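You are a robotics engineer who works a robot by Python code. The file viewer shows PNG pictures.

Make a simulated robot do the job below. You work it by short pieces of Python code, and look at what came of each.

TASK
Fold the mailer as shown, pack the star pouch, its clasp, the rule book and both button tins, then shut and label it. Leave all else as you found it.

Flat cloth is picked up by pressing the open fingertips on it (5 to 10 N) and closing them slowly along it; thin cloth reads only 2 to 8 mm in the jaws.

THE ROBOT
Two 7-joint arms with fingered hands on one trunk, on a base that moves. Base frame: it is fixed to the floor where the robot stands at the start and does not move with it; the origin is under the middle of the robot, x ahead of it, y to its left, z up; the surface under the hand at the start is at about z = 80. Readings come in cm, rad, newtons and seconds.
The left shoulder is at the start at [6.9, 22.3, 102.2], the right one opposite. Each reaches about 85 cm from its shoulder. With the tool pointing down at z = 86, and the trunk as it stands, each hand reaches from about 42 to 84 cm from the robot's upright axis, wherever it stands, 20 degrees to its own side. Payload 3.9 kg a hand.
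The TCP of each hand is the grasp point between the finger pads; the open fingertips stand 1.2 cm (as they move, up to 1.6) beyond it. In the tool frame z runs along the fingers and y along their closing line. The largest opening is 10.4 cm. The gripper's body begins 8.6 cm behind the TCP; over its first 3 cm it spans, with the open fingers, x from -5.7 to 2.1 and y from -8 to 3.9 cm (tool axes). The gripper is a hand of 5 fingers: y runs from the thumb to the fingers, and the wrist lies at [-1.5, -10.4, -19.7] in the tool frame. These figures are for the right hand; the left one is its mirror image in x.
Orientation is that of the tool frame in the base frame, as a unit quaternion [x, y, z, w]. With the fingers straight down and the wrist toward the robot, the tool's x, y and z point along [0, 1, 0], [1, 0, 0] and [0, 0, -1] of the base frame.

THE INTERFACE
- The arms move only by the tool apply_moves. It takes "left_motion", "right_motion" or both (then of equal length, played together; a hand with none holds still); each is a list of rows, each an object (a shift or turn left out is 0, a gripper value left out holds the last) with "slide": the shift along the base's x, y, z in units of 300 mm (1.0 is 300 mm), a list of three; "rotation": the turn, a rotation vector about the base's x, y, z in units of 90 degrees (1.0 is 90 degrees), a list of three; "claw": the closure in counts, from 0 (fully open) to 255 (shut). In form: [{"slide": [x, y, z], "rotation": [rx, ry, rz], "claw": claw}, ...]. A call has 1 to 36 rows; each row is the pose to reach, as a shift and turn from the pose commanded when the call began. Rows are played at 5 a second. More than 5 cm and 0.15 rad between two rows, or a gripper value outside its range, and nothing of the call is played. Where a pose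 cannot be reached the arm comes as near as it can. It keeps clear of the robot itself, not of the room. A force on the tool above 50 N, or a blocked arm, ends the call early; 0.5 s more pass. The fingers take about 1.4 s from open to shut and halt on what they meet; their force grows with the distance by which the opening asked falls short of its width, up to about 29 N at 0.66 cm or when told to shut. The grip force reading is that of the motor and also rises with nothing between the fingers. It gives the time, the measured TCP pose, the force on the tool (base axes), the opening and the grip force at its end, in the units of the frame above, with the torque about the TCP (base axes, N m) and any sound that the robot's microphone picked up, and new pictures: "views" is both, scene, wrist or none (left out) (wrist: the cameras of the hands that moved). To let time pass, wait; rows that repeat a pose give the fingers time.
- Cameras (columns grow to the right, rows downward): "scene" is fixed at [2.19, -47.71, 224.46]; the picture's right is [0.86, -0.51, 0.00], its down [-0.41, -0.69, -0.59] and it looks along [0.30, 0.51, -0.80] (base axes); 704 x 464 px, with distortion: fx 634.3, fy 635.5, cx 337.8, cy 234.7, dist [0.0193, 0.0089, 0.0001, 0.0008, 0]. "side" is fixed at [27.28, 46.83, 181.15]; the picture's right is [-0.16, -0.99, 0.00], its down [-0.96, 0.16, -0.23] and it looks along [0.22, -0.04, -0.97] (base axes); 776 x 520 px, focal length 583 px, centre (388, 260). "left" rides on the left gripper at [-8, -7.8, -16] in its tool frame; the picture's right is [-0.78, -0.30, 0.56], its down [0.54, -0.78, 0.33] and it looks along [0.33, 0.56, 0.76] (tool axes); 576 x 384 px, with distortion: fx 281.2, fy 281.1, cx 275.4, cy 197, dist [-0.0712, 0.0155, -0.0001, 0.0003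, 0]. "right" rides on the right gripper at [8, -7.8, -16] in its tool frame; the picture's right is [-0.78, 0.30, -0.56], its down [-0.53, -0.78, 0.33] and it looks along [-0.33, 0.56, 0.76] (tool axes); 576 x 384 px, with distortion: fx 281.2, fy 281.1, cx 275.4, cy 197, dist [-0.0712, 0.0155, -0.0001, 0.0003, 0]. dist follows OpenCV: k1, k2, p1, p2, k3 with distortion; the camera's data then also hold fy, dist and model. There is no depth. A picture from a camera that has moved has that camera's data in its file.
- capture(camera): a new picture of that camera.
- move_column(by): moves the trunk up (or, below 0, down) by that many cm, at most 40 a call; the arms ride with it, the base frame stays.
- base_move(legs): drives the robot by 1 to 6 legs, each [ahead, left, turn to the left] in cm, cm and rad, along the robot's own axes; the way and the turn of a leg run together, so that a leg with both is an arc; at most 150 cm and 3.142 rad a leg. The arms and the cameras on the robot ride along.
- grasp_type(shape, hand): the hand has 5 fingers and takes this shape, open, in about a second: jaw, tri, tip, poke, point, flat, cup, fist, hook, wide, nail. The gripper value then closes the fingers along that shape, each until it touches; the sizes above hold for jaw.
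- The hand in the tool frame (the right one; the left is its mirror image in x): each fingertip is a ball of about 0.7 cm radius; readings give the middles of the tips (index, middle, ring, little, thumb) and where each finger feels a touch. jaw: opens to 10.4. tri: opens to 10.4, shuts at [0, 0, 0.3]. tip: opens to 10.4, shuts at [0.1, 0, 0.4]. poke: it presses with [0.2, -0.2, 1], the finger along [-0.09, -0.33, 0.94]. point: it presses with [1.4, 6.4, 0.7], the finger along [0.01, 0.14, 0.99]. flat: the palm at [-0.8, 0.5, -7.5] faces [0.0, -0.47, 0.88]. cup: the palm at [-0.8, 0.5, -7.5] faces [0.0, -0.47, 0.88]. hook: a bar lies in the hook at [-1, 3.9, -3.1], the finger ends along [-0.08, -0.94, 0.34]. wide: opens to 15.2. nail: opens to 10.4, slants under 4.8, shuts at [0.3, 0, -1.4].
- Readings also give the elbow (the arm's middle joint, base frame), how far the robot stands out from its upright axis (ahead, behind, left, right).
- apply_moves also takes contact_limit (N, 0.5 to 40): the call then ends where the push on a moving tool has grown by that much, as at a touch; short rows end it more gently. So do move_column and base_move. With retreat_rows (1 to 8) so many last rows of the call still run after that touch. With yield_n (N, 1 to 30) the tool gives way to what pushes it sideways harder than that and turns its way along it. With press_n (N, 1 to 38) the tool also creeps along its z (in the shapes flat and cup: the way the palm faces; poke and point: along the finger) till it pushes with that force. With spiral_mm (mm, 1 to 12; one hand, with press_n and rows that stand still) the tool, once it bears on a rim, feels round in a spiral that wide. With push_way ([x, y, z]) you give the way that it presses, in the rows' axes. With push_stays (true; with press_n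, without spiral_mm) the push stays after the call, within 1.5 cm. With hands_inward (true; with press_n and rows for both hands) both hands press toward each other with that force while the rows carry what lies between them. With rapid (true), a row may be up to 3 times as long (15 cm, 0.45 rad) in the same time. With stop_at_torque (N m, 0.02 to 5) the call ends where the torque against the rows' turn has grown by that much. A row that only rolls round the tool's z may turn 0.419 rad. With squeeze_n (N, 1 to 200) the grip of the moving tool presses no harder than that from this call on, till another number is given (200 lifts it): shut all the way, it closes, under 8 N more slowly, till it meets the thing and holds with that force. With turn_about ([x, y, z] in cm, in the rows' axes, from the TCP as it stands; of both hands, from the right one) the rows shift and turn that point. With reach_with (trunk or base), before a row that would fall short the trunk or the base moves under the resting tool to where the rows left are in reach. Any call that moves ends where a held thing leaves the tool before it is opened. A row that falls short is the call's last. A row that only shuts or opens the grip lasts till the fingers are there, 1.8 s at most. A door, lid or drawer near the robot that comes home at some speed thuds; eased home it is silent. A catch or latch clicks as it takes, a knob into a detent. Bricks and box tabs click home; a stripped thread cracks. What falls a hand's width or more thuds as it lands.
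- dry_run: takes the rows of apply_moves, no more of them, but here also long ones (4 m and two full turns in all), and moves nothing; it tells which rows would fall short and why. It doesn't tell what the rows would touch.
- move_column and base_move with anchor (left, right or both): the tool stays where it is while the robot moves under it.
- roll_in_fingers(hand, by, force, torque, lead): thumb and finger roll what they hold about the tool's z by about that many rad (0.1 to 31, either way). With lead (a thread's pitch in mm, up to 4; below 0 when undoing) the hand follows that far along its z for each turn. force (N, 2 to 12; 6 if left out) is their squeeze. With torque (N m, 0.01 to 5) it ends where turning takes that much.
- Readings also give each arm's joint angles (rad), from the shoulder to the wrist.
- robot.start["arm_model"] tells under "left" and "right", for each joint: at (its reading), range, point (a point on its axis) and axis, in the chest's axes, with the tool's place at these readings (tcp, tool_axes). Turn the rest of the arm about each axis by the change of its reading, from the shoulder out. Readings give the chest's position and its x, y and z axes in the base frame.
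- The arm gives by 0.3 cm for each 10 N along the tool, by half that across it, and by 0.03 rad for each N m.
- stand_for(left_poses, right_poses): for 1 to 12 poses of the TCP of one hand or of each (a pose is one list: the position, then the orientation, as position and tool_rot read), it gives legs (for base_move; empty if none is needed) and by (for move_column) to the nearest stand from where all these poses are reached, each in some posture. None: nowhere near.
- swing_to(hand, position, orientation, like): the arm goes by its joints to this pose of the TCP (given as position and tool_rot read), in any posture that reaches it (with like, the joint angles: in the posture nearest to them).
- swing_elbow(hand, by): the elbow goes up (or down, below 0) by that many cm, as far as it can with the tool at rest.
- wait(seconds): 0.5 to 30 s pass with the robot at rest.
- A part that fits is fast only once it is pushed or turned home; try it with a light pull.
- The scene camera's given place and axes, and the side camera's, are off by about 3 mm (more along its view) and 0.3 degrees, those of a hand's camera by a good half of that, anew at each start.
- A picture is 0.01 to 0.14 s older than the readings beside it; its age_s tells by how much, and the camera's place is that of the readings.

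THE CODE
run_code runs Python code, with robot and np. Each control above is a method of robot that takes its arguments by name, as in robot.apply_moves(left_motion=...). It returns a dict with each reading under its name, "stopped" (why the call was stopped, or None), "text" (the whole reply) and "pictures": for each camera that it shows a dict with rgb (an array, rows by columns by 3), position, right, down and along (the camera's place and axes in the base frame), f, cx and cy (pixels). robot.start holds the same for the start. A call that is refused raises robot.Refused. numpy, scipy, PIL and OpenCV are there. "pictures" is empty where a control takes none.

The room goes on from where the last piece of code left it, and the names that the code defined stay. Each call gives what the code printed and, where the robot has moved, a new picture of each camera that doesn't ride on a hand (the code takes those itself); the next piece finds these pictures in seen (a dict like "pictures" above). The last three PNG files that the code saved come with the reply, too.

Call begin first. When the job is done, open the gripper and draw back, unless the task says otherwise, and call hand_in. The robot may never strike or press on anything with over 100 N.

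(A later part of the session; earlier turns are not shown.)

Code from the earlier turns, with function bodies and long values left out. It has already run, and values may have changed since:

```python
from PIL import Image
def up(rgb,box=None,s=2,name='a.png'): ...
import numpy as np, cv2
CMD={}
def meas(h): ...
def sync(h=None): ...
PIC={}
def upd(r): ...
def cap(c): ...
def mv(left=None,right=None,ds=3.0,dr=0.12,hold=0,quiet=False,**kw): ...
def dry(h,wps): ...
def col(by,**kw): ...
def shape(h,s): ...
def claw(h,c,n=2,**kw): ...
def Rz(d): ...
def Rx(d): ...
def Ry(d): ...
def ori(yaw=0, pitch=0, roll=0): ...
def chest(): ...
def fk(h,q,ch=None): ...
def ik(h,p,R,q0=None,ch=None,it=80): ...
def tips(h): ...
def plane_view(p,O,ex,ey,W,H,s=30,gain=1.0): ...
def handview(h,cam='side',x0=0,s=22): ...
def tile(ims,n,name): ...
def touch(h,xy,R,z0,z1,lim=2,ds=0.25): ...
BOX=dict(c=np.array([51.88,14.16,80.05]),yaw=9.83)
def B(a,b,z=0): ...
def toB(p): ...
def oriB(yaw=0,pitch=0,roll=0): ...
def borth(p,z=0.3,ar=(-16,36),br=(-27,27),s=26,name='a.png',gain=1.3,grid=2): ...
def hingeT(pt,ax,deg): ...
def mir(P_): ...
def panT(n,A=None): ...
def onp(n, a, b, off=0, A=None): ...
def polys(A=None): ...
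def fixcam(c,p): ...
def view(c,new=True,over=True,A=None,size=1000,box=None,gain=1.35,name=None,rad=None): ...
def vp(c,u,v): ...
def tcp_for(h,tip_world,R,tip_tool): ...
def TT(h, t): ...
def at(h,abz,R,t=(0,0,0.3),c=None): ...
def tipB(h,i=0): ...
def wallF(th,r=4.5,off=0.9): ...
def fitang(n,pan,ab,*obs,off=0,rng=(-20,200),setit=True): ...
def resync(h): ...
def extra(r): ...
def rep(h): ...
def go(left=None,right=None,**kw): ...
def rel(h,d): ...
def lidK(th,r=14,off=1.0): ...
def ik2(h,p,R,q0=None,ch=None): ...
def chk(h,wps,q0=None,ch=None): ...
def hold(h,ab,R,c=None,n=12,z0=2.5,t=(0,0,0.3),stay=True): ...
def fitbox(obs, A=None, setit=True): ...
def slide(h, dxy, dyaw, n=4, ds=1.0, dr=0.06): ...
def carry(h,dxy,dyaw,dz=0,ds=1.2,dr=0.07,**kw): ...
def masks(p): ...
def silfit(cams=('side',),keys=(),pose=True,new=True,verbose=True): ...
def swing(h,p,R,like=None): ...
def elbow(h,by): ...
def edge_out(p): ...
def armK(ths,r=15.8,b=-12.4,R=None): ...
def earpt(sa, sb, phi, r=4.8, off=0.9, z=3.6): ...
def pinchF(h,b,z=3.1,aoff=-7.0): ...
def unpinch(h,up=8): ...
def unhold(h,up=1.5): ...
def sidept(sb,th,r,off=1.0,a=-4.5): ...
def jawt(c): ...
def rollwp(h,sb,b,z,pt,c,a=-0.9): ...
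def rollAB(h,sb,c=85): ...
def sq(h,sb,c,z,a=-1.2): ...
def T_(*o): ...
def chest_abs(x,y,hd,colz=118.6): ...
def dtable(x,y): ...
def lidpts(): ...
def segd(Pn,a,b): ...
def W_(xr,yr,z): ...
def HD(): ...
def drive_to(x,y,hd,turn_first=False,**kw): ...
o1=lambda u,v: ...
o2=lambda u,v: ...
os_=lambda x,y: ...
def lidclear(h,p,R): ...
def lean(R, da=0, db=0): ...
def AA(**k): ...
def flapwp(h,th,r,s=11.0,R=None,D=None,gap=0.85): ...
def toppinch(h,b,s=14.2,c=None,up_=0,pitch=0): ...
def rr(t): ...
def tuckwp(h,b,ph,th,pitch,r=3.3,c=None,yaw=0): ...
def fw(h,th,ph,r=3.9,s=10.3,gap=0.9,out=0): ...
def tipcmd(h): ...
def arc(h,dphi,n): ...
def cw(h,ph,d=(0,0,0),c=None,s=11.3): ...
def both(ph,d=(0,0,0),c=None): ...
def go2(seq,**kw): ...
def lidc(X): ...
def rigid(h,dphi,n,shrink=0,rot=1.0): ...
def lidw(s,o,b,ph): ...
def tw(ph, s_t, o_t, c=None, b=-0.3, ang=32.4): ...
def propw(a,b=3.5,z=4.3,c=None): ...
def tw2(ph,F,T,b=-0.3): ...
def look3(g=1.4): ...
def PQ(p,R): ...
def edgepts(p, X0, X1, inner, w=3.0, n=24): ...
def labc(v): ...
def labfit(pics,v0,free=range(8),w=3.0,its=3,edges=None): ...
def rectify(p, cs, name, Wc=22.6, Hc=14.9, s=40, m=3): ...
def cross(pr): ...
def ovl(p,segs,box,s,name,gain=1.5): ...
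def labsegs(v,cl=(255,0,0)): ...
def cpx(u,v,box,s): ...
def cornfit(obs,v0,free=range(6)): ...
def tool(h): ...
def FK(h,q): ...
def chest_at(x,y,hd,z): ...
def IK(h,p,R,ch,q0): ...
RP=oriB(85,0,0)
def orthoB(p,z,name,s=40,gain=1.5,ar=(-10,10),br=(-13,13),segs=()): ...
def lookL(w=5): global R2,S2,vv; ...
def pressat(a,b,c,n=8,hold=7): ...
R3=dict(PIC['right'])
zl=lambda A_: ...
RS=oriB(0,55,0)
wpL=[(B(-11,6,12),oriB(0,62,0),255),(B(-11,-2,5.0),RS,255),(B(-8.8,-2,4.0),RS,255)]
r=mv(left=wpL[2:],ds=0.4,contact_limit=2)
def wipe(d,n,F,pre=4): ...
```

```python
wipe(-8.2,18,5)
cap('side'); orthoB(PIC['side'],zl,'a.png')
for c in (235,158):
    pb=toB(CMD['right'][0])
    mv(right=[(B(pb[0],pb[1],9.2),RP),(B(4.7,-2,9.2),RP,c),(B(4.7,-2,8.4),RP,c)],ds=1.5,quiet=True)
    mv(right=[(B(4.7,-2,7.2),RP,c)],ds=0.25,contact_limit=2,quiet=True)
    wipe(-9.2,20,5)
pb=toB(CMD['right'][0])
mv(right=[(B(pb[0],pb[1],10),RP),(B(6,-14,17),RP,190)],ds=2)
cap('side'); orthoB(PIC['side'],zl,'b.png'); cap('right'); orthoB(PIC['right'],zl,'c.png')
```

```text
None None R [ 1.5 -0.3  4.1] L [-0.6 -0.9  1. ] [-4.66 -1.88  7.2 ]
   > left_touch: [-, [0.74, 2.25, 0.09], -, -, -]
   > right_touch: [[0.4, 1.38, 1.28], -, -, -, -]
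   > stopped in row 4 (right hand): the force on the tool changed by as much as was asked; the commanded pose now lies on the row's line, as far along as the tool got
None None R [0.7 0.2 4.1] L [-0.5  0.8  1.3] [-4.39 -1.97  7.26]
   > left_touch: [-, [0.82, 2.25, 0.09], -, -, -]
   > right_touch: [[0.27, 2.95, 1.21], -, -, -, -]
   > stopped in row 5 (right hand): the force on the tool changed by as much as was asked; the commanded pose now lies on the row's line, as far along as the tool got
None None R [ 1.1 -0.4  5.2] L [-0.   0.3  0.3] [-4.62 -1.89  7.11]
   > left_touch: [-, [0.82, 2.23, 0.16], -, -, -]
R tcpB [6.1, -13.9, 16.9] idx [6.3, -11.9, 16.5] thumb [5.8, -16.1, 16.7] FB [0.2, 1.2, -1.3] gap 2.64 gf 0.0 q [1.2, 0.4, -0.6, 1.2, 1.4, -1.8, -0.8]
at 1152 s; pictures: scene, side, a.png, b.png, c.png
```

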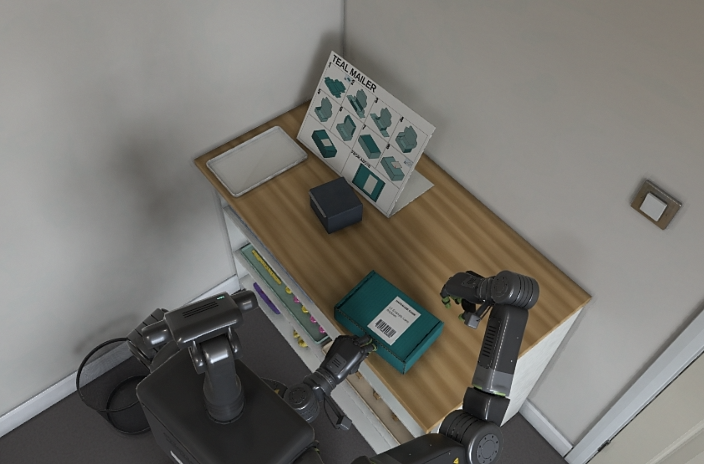

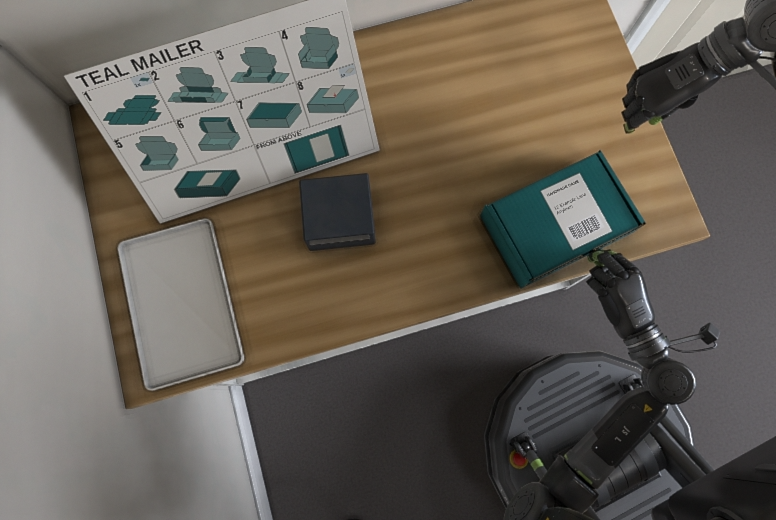

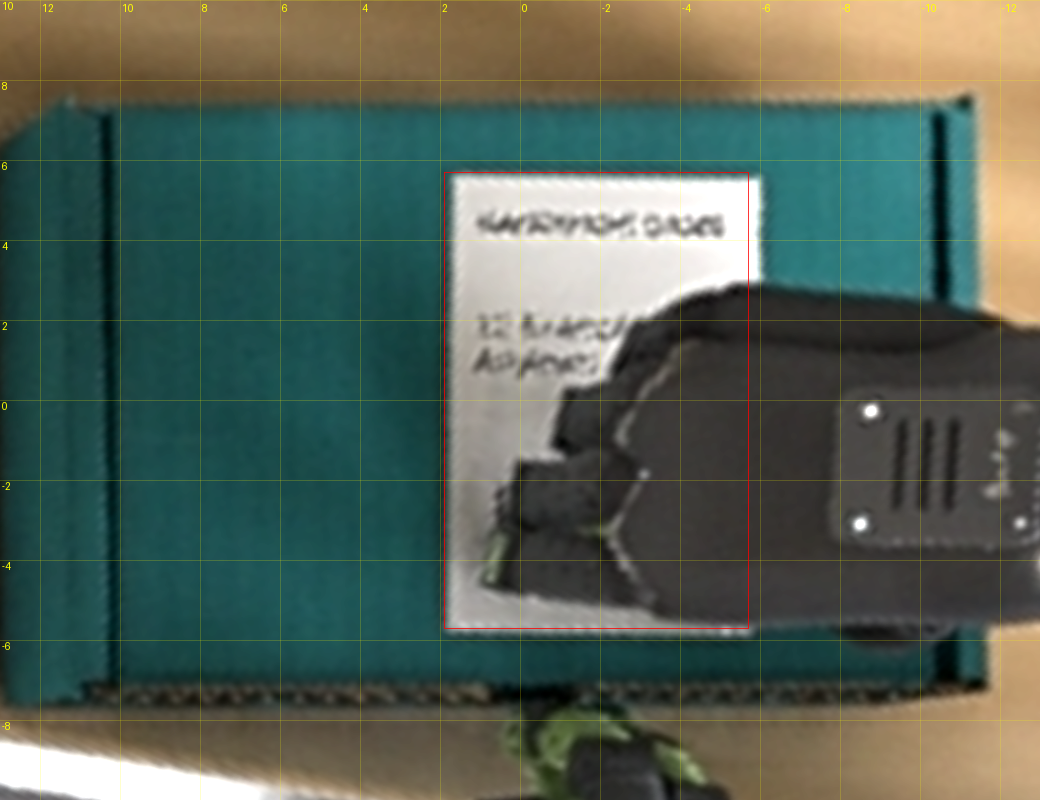

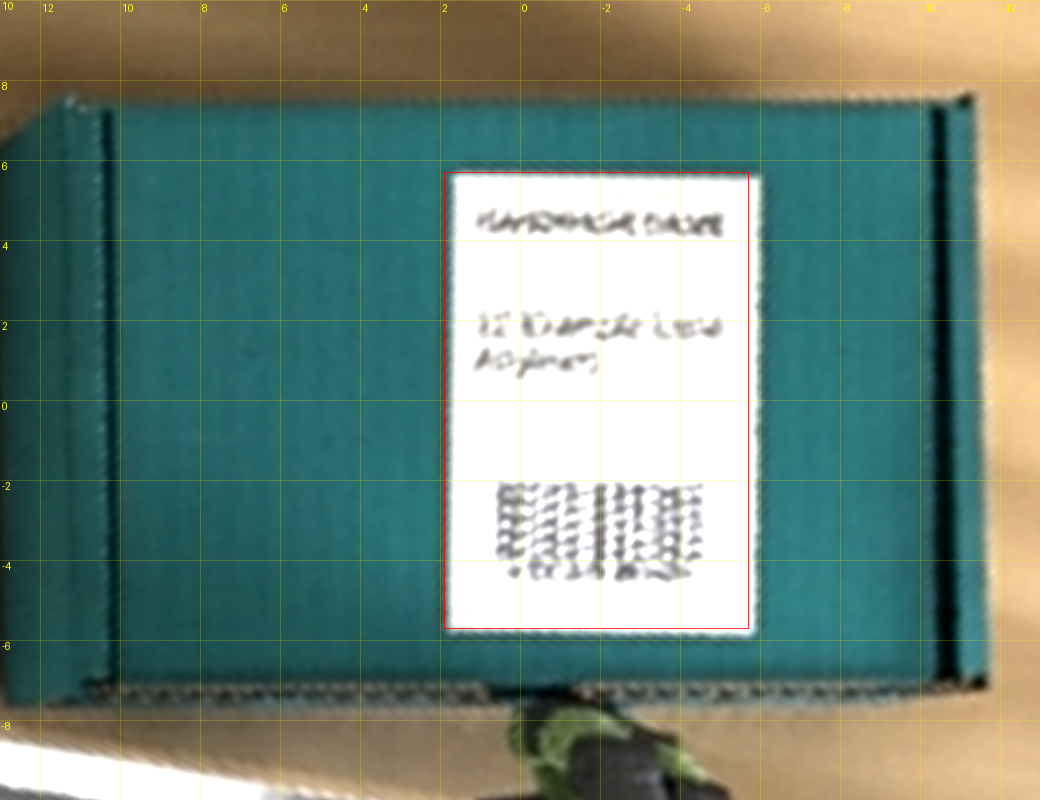

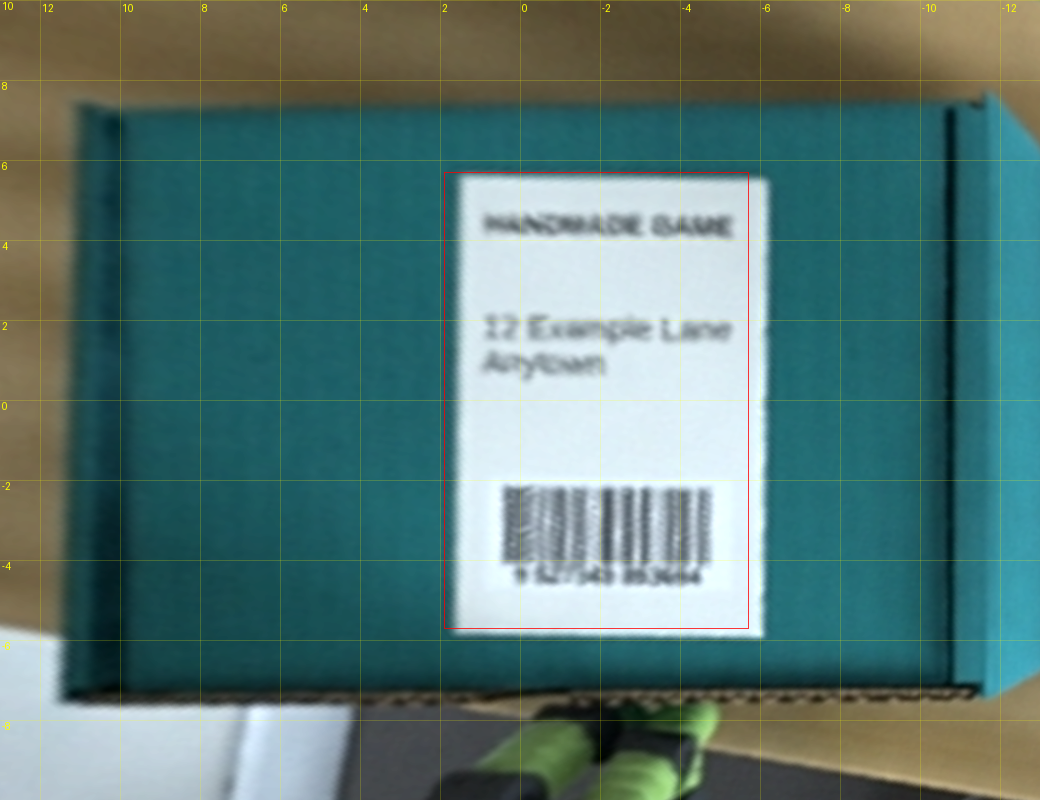

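```python
sync('left')
wpL=[(B(-10,-2,4),RS,255),(B(-10,1.0,3.8),RS,255),(B(-4.8,1.0,3.8),RS,255)]
dry('left',wpL)
r=mv(left=wpL[:2],ds=1.5)
r=mv(left=wpL[2:],ds=0.4,contact_limit=4)
r=mv(left=[(B(-7.5,1.0,4.2),RS,255),(B(-9,3,9),RS,255)],ds=1.5)
BOX['c']=B(3.9,0,0); BOX['yaw']-=2
silfit(('side',),(),True,True); view('side',False,False,name='c.png')
cap('left'); up(np.clip(PIC['left']['rgb']*1.4,0,255).astype(np.uint8),None,2,'a.png')
cap('right'); up(np.clip(PIC['right']['rgb']*1.4,0,255).astype(np.uint8),None,2,'b.png')
```

```text
every row is in reach
left fingertips at the last pose, as now bent (base frame): [[47.8, 11.2, 84.1], [47.2, 12.9, 83.9], [40.9, 12.7, 87.3], [40.2, 13.7, 87.5], [47.0, 11.8, 83.5]]
L tcpB [-10.1, 0.8, 4.0] idx [-9.7, -0.1, 4.1] thumb [-10.1, 0.7, 3.6] FB [0.3, -0.1, -0.8] gap 0.0 gf 7.3 q [0.2, 0.3, -1.1, 2.1, -1.3, -1.2, 1.3]
L tcpB [-4.9, 0.9, 3.8] idx [-4.4, 0.0, 3.9] thumb [-4.8, 0.8, 3.4] FB [-1.2, 0.1, -0.7] gap 0.0 gf 7.2 q [0.3, 0.3, -1.0, 2.0, -1.2, -1.1, 1.3]
L tcpB [-9.0, 3.0, 9.0] idx [-8.6, 2.1, 9.2] thumb [-9.0, 2.9, 8.6] FB [0.7, 0.4, 0.6] gap 0.0 gf 7.1 q [0.2, 0.4, -1.1, 2.3, -1.1, -1.2, 1.2]
fit c [56.02, 13.41, 80.05] yaw 15.1 {} moved [0.28, -0.08, 0.0] 0.2
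at 1158 s; pictures: scene, side, c.png, a.png, b.png
```

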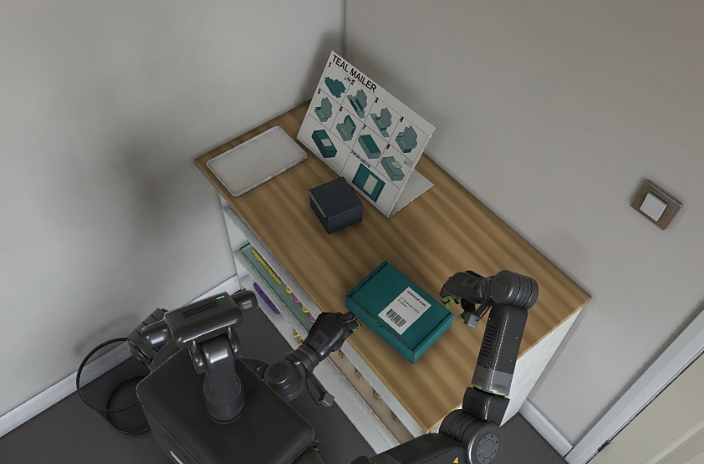

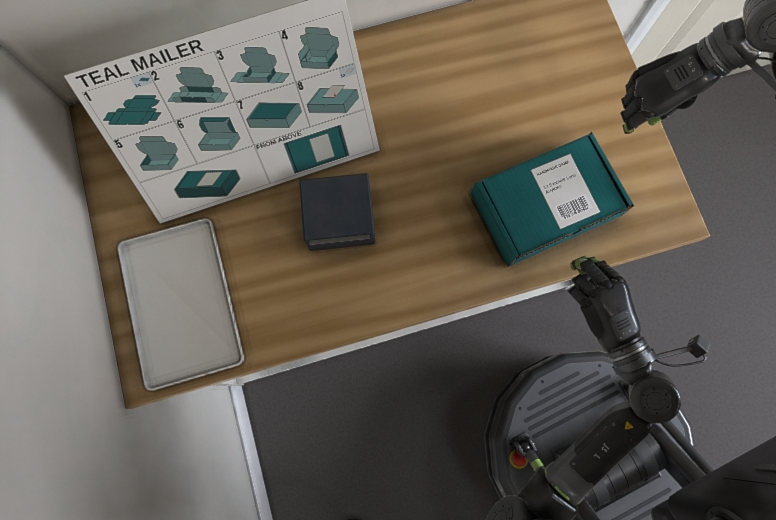

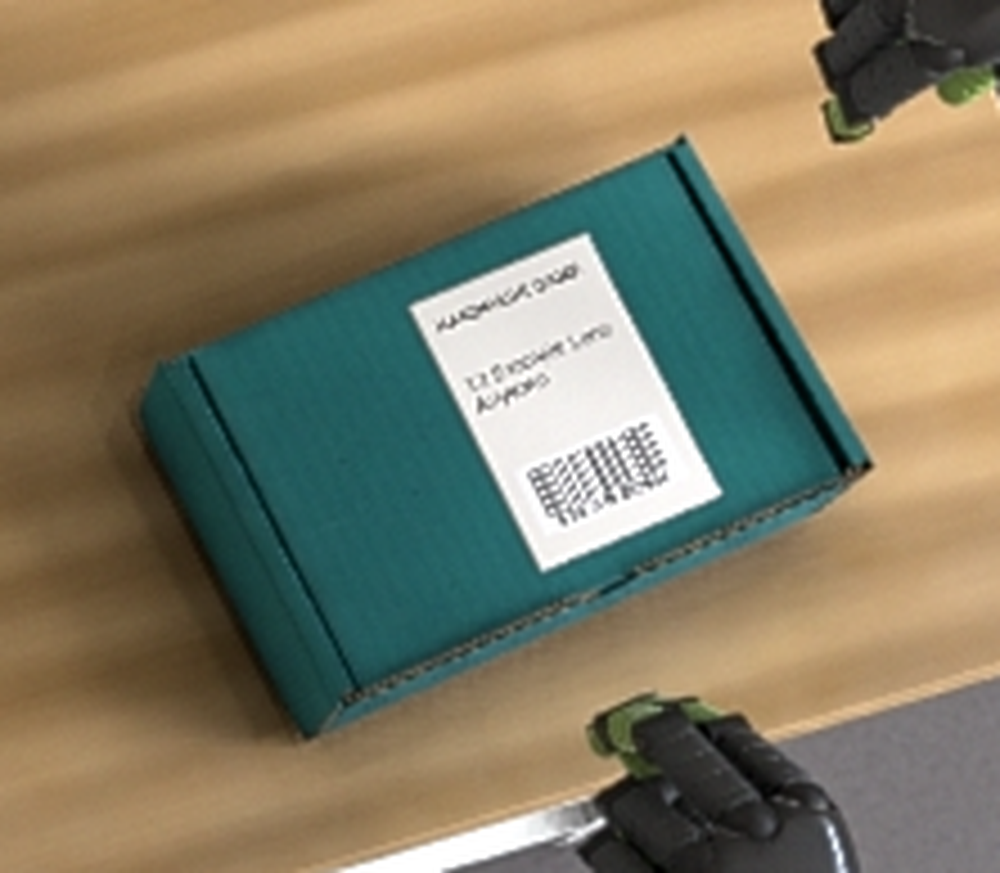

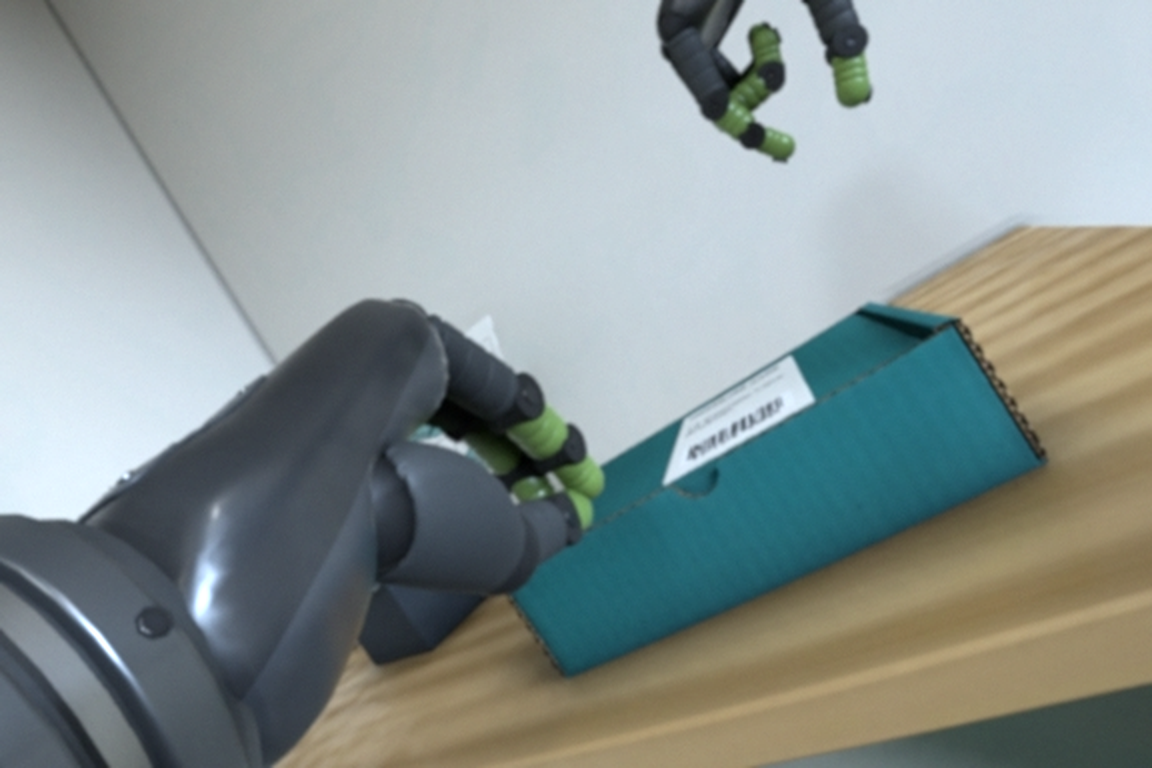

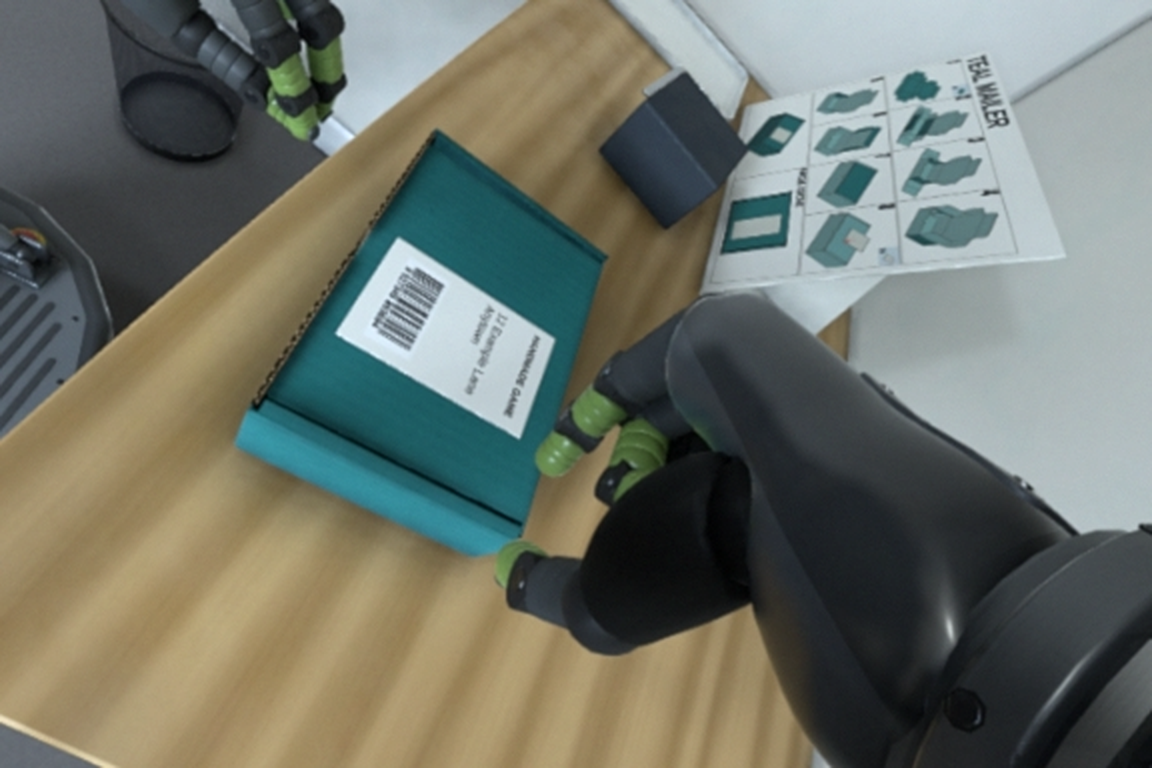

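```python
sync()
r=mv(left=[rel('left',(0,10,10))],right=[rel('right',(-2,-5,6))],ds=2.5)
r=upd(robot.apply_moves(left_motion=[{'claw':0}],right_motion=[{'claw':0}],squeeze_n=200))
r=upd(robot.base_move(legs=[[-20,0,0]])); print(r['stopped'],r['robot x, y, heading'],r['left_position'],r['right_position'],r['left_finger_gap'],r['right_finger_gap'])
r=upd(robot.wait(seconds=5)); print(r.get('heard'))
cap('side'); cap('scene')
sp=robot.start['pictures']; print(sp.keys())
for c,nm in (('side','a.png'),('scene','b.png')):
    if c in sp: Image.fromarray(np.hstack([sp[c]['rgb'],PIC[c]['rgb']])).save(nm)
view('side',False,False,name='c.png')
```

```text
> left hand out of reach, approached as far as the arm can: row 5 (row 5: joint 4 at its end (1 is at the shoulder); short by 2.4 cm and 0.0 rad)
  !! left off by 4.62 0.003
  !! right off by 1.34 0.003
L tcpB [-13.2, 9.5, 15.7] idx [-12.7, 8.6, 15.8] thumb [-13.2, 9.4, 15.3] FB [1.3, 0.4, 0.1] gap 0.0 gf 7.0 q [0.3, 0.5, -0.9, 2.5, -0.9, -1.3, 1.0]
R tcpB [0.7, -17.8, 21.9] idx [0.9, -15.8, 21.5] thumb [0.6, -20.0, 21.7] FB [0.1, -0.7, -0.1] gap 2.64 gf 0.1 q [1.3, 0.5, -0.6, 1.3, 1.5, -1.8, -0.8]
None [-14.96, -9.71, 0.3] [21.5, 13.3, 95.77] [42.12, -9.6, 101.77] 10.23 9.81
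None
dict_keys(['scene', 'right', 'left', 'side'])
at 1172 s; pictures: scene, side, a.png, b.png, c.png
```

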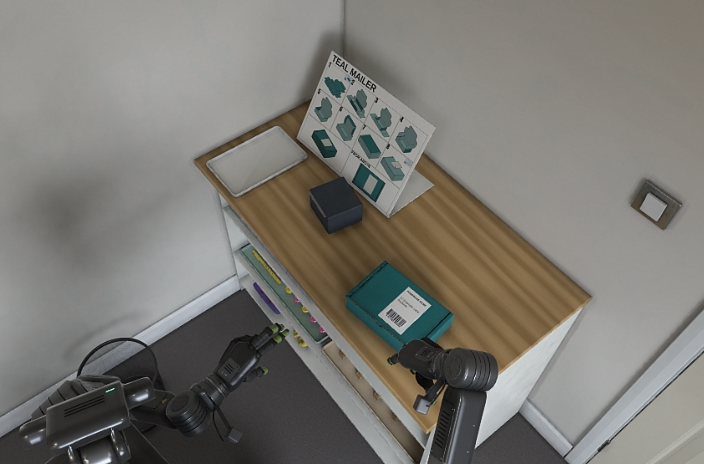

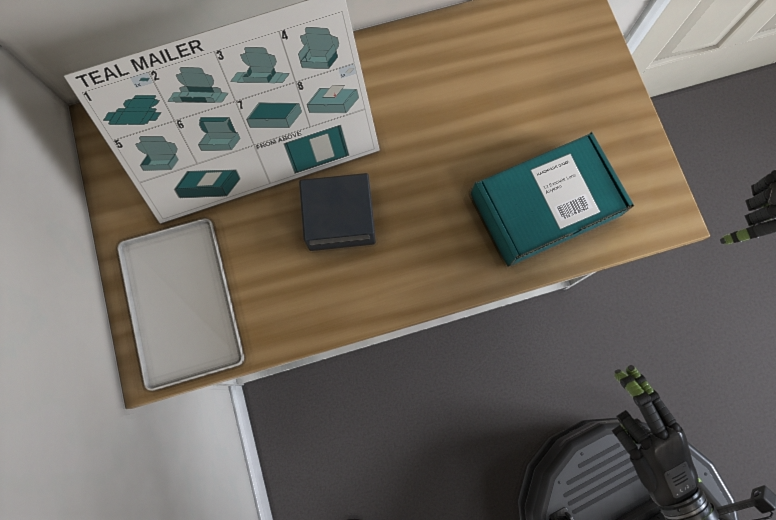

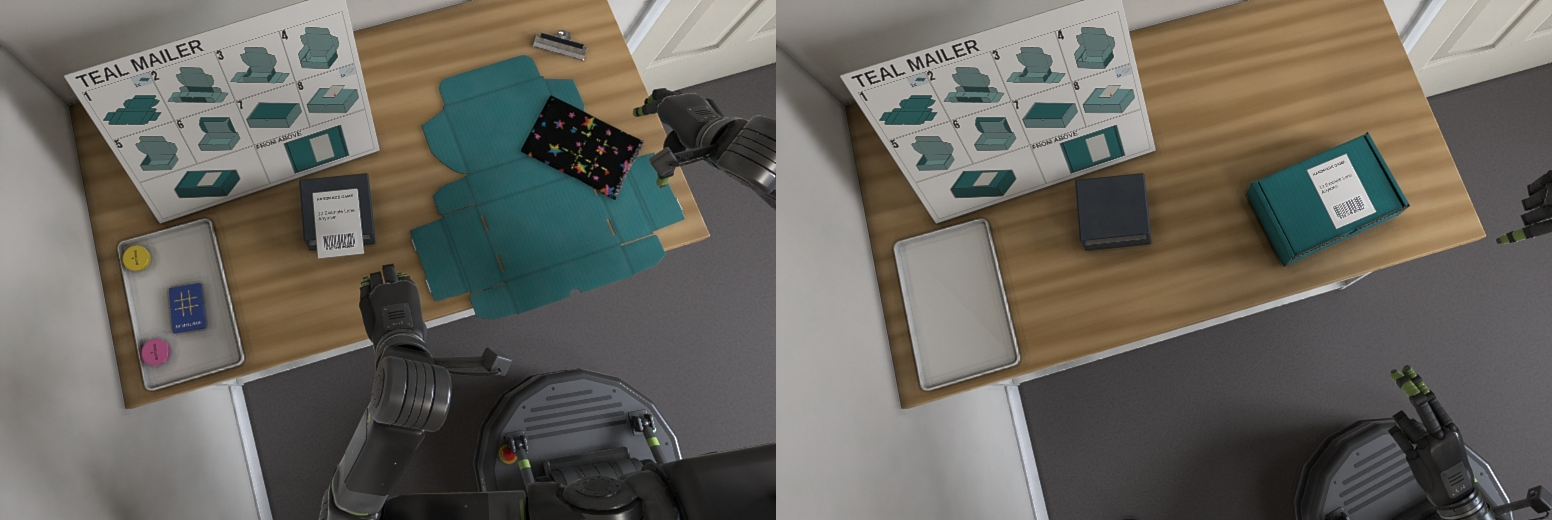

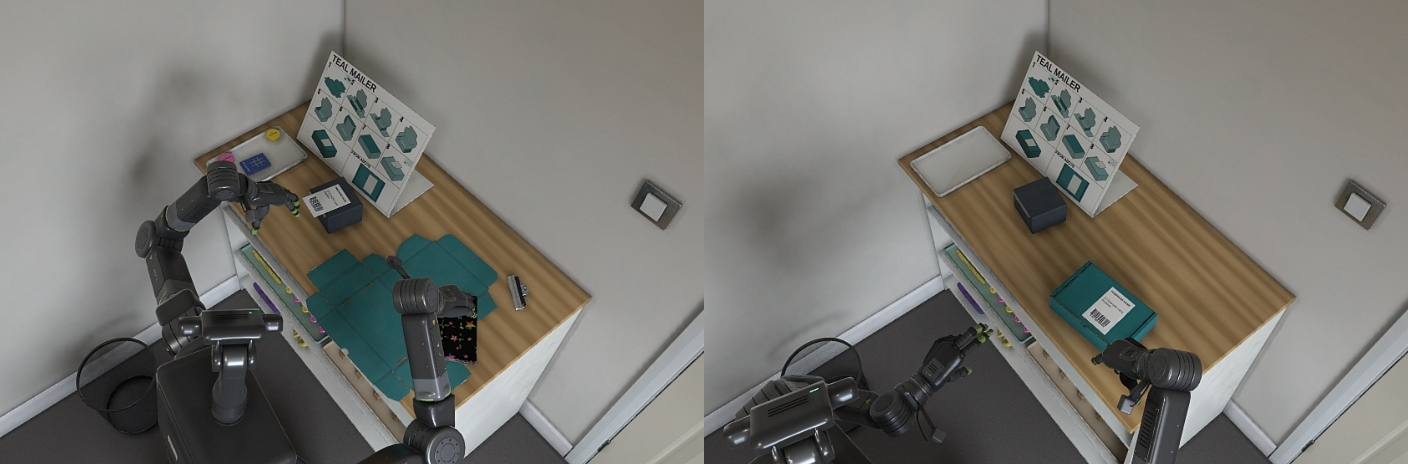

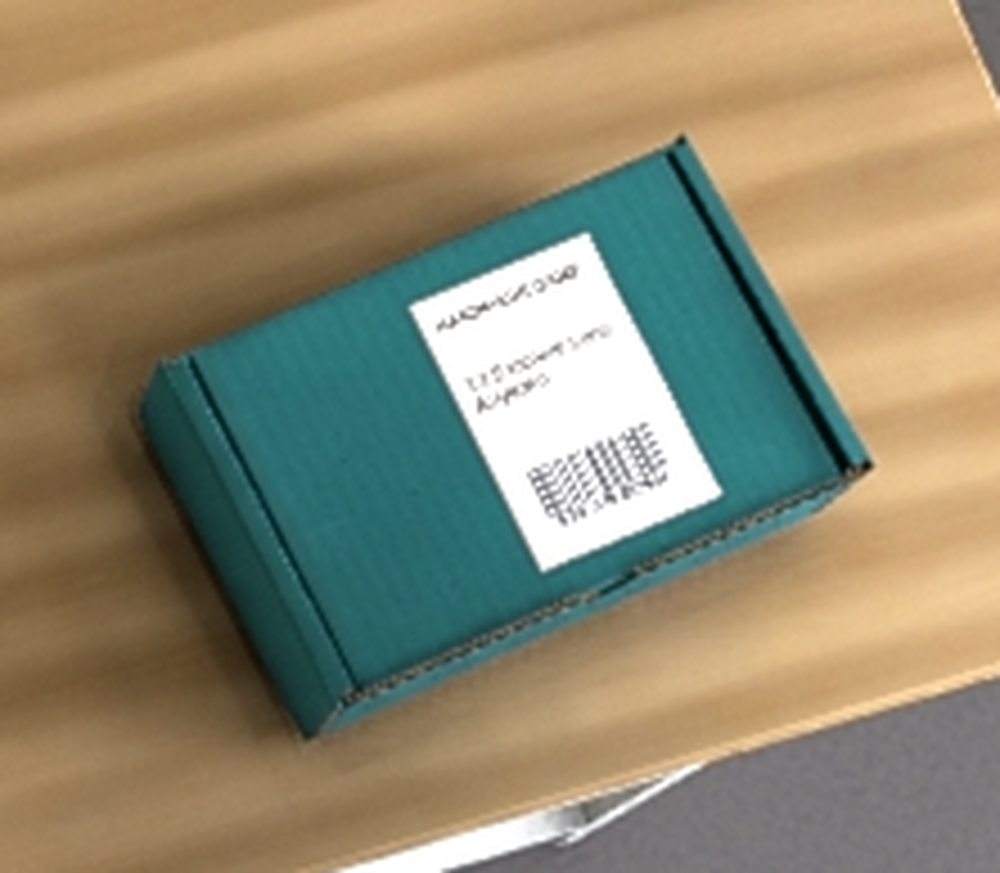

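Request:
hand_in()

```text
Handed in.
```

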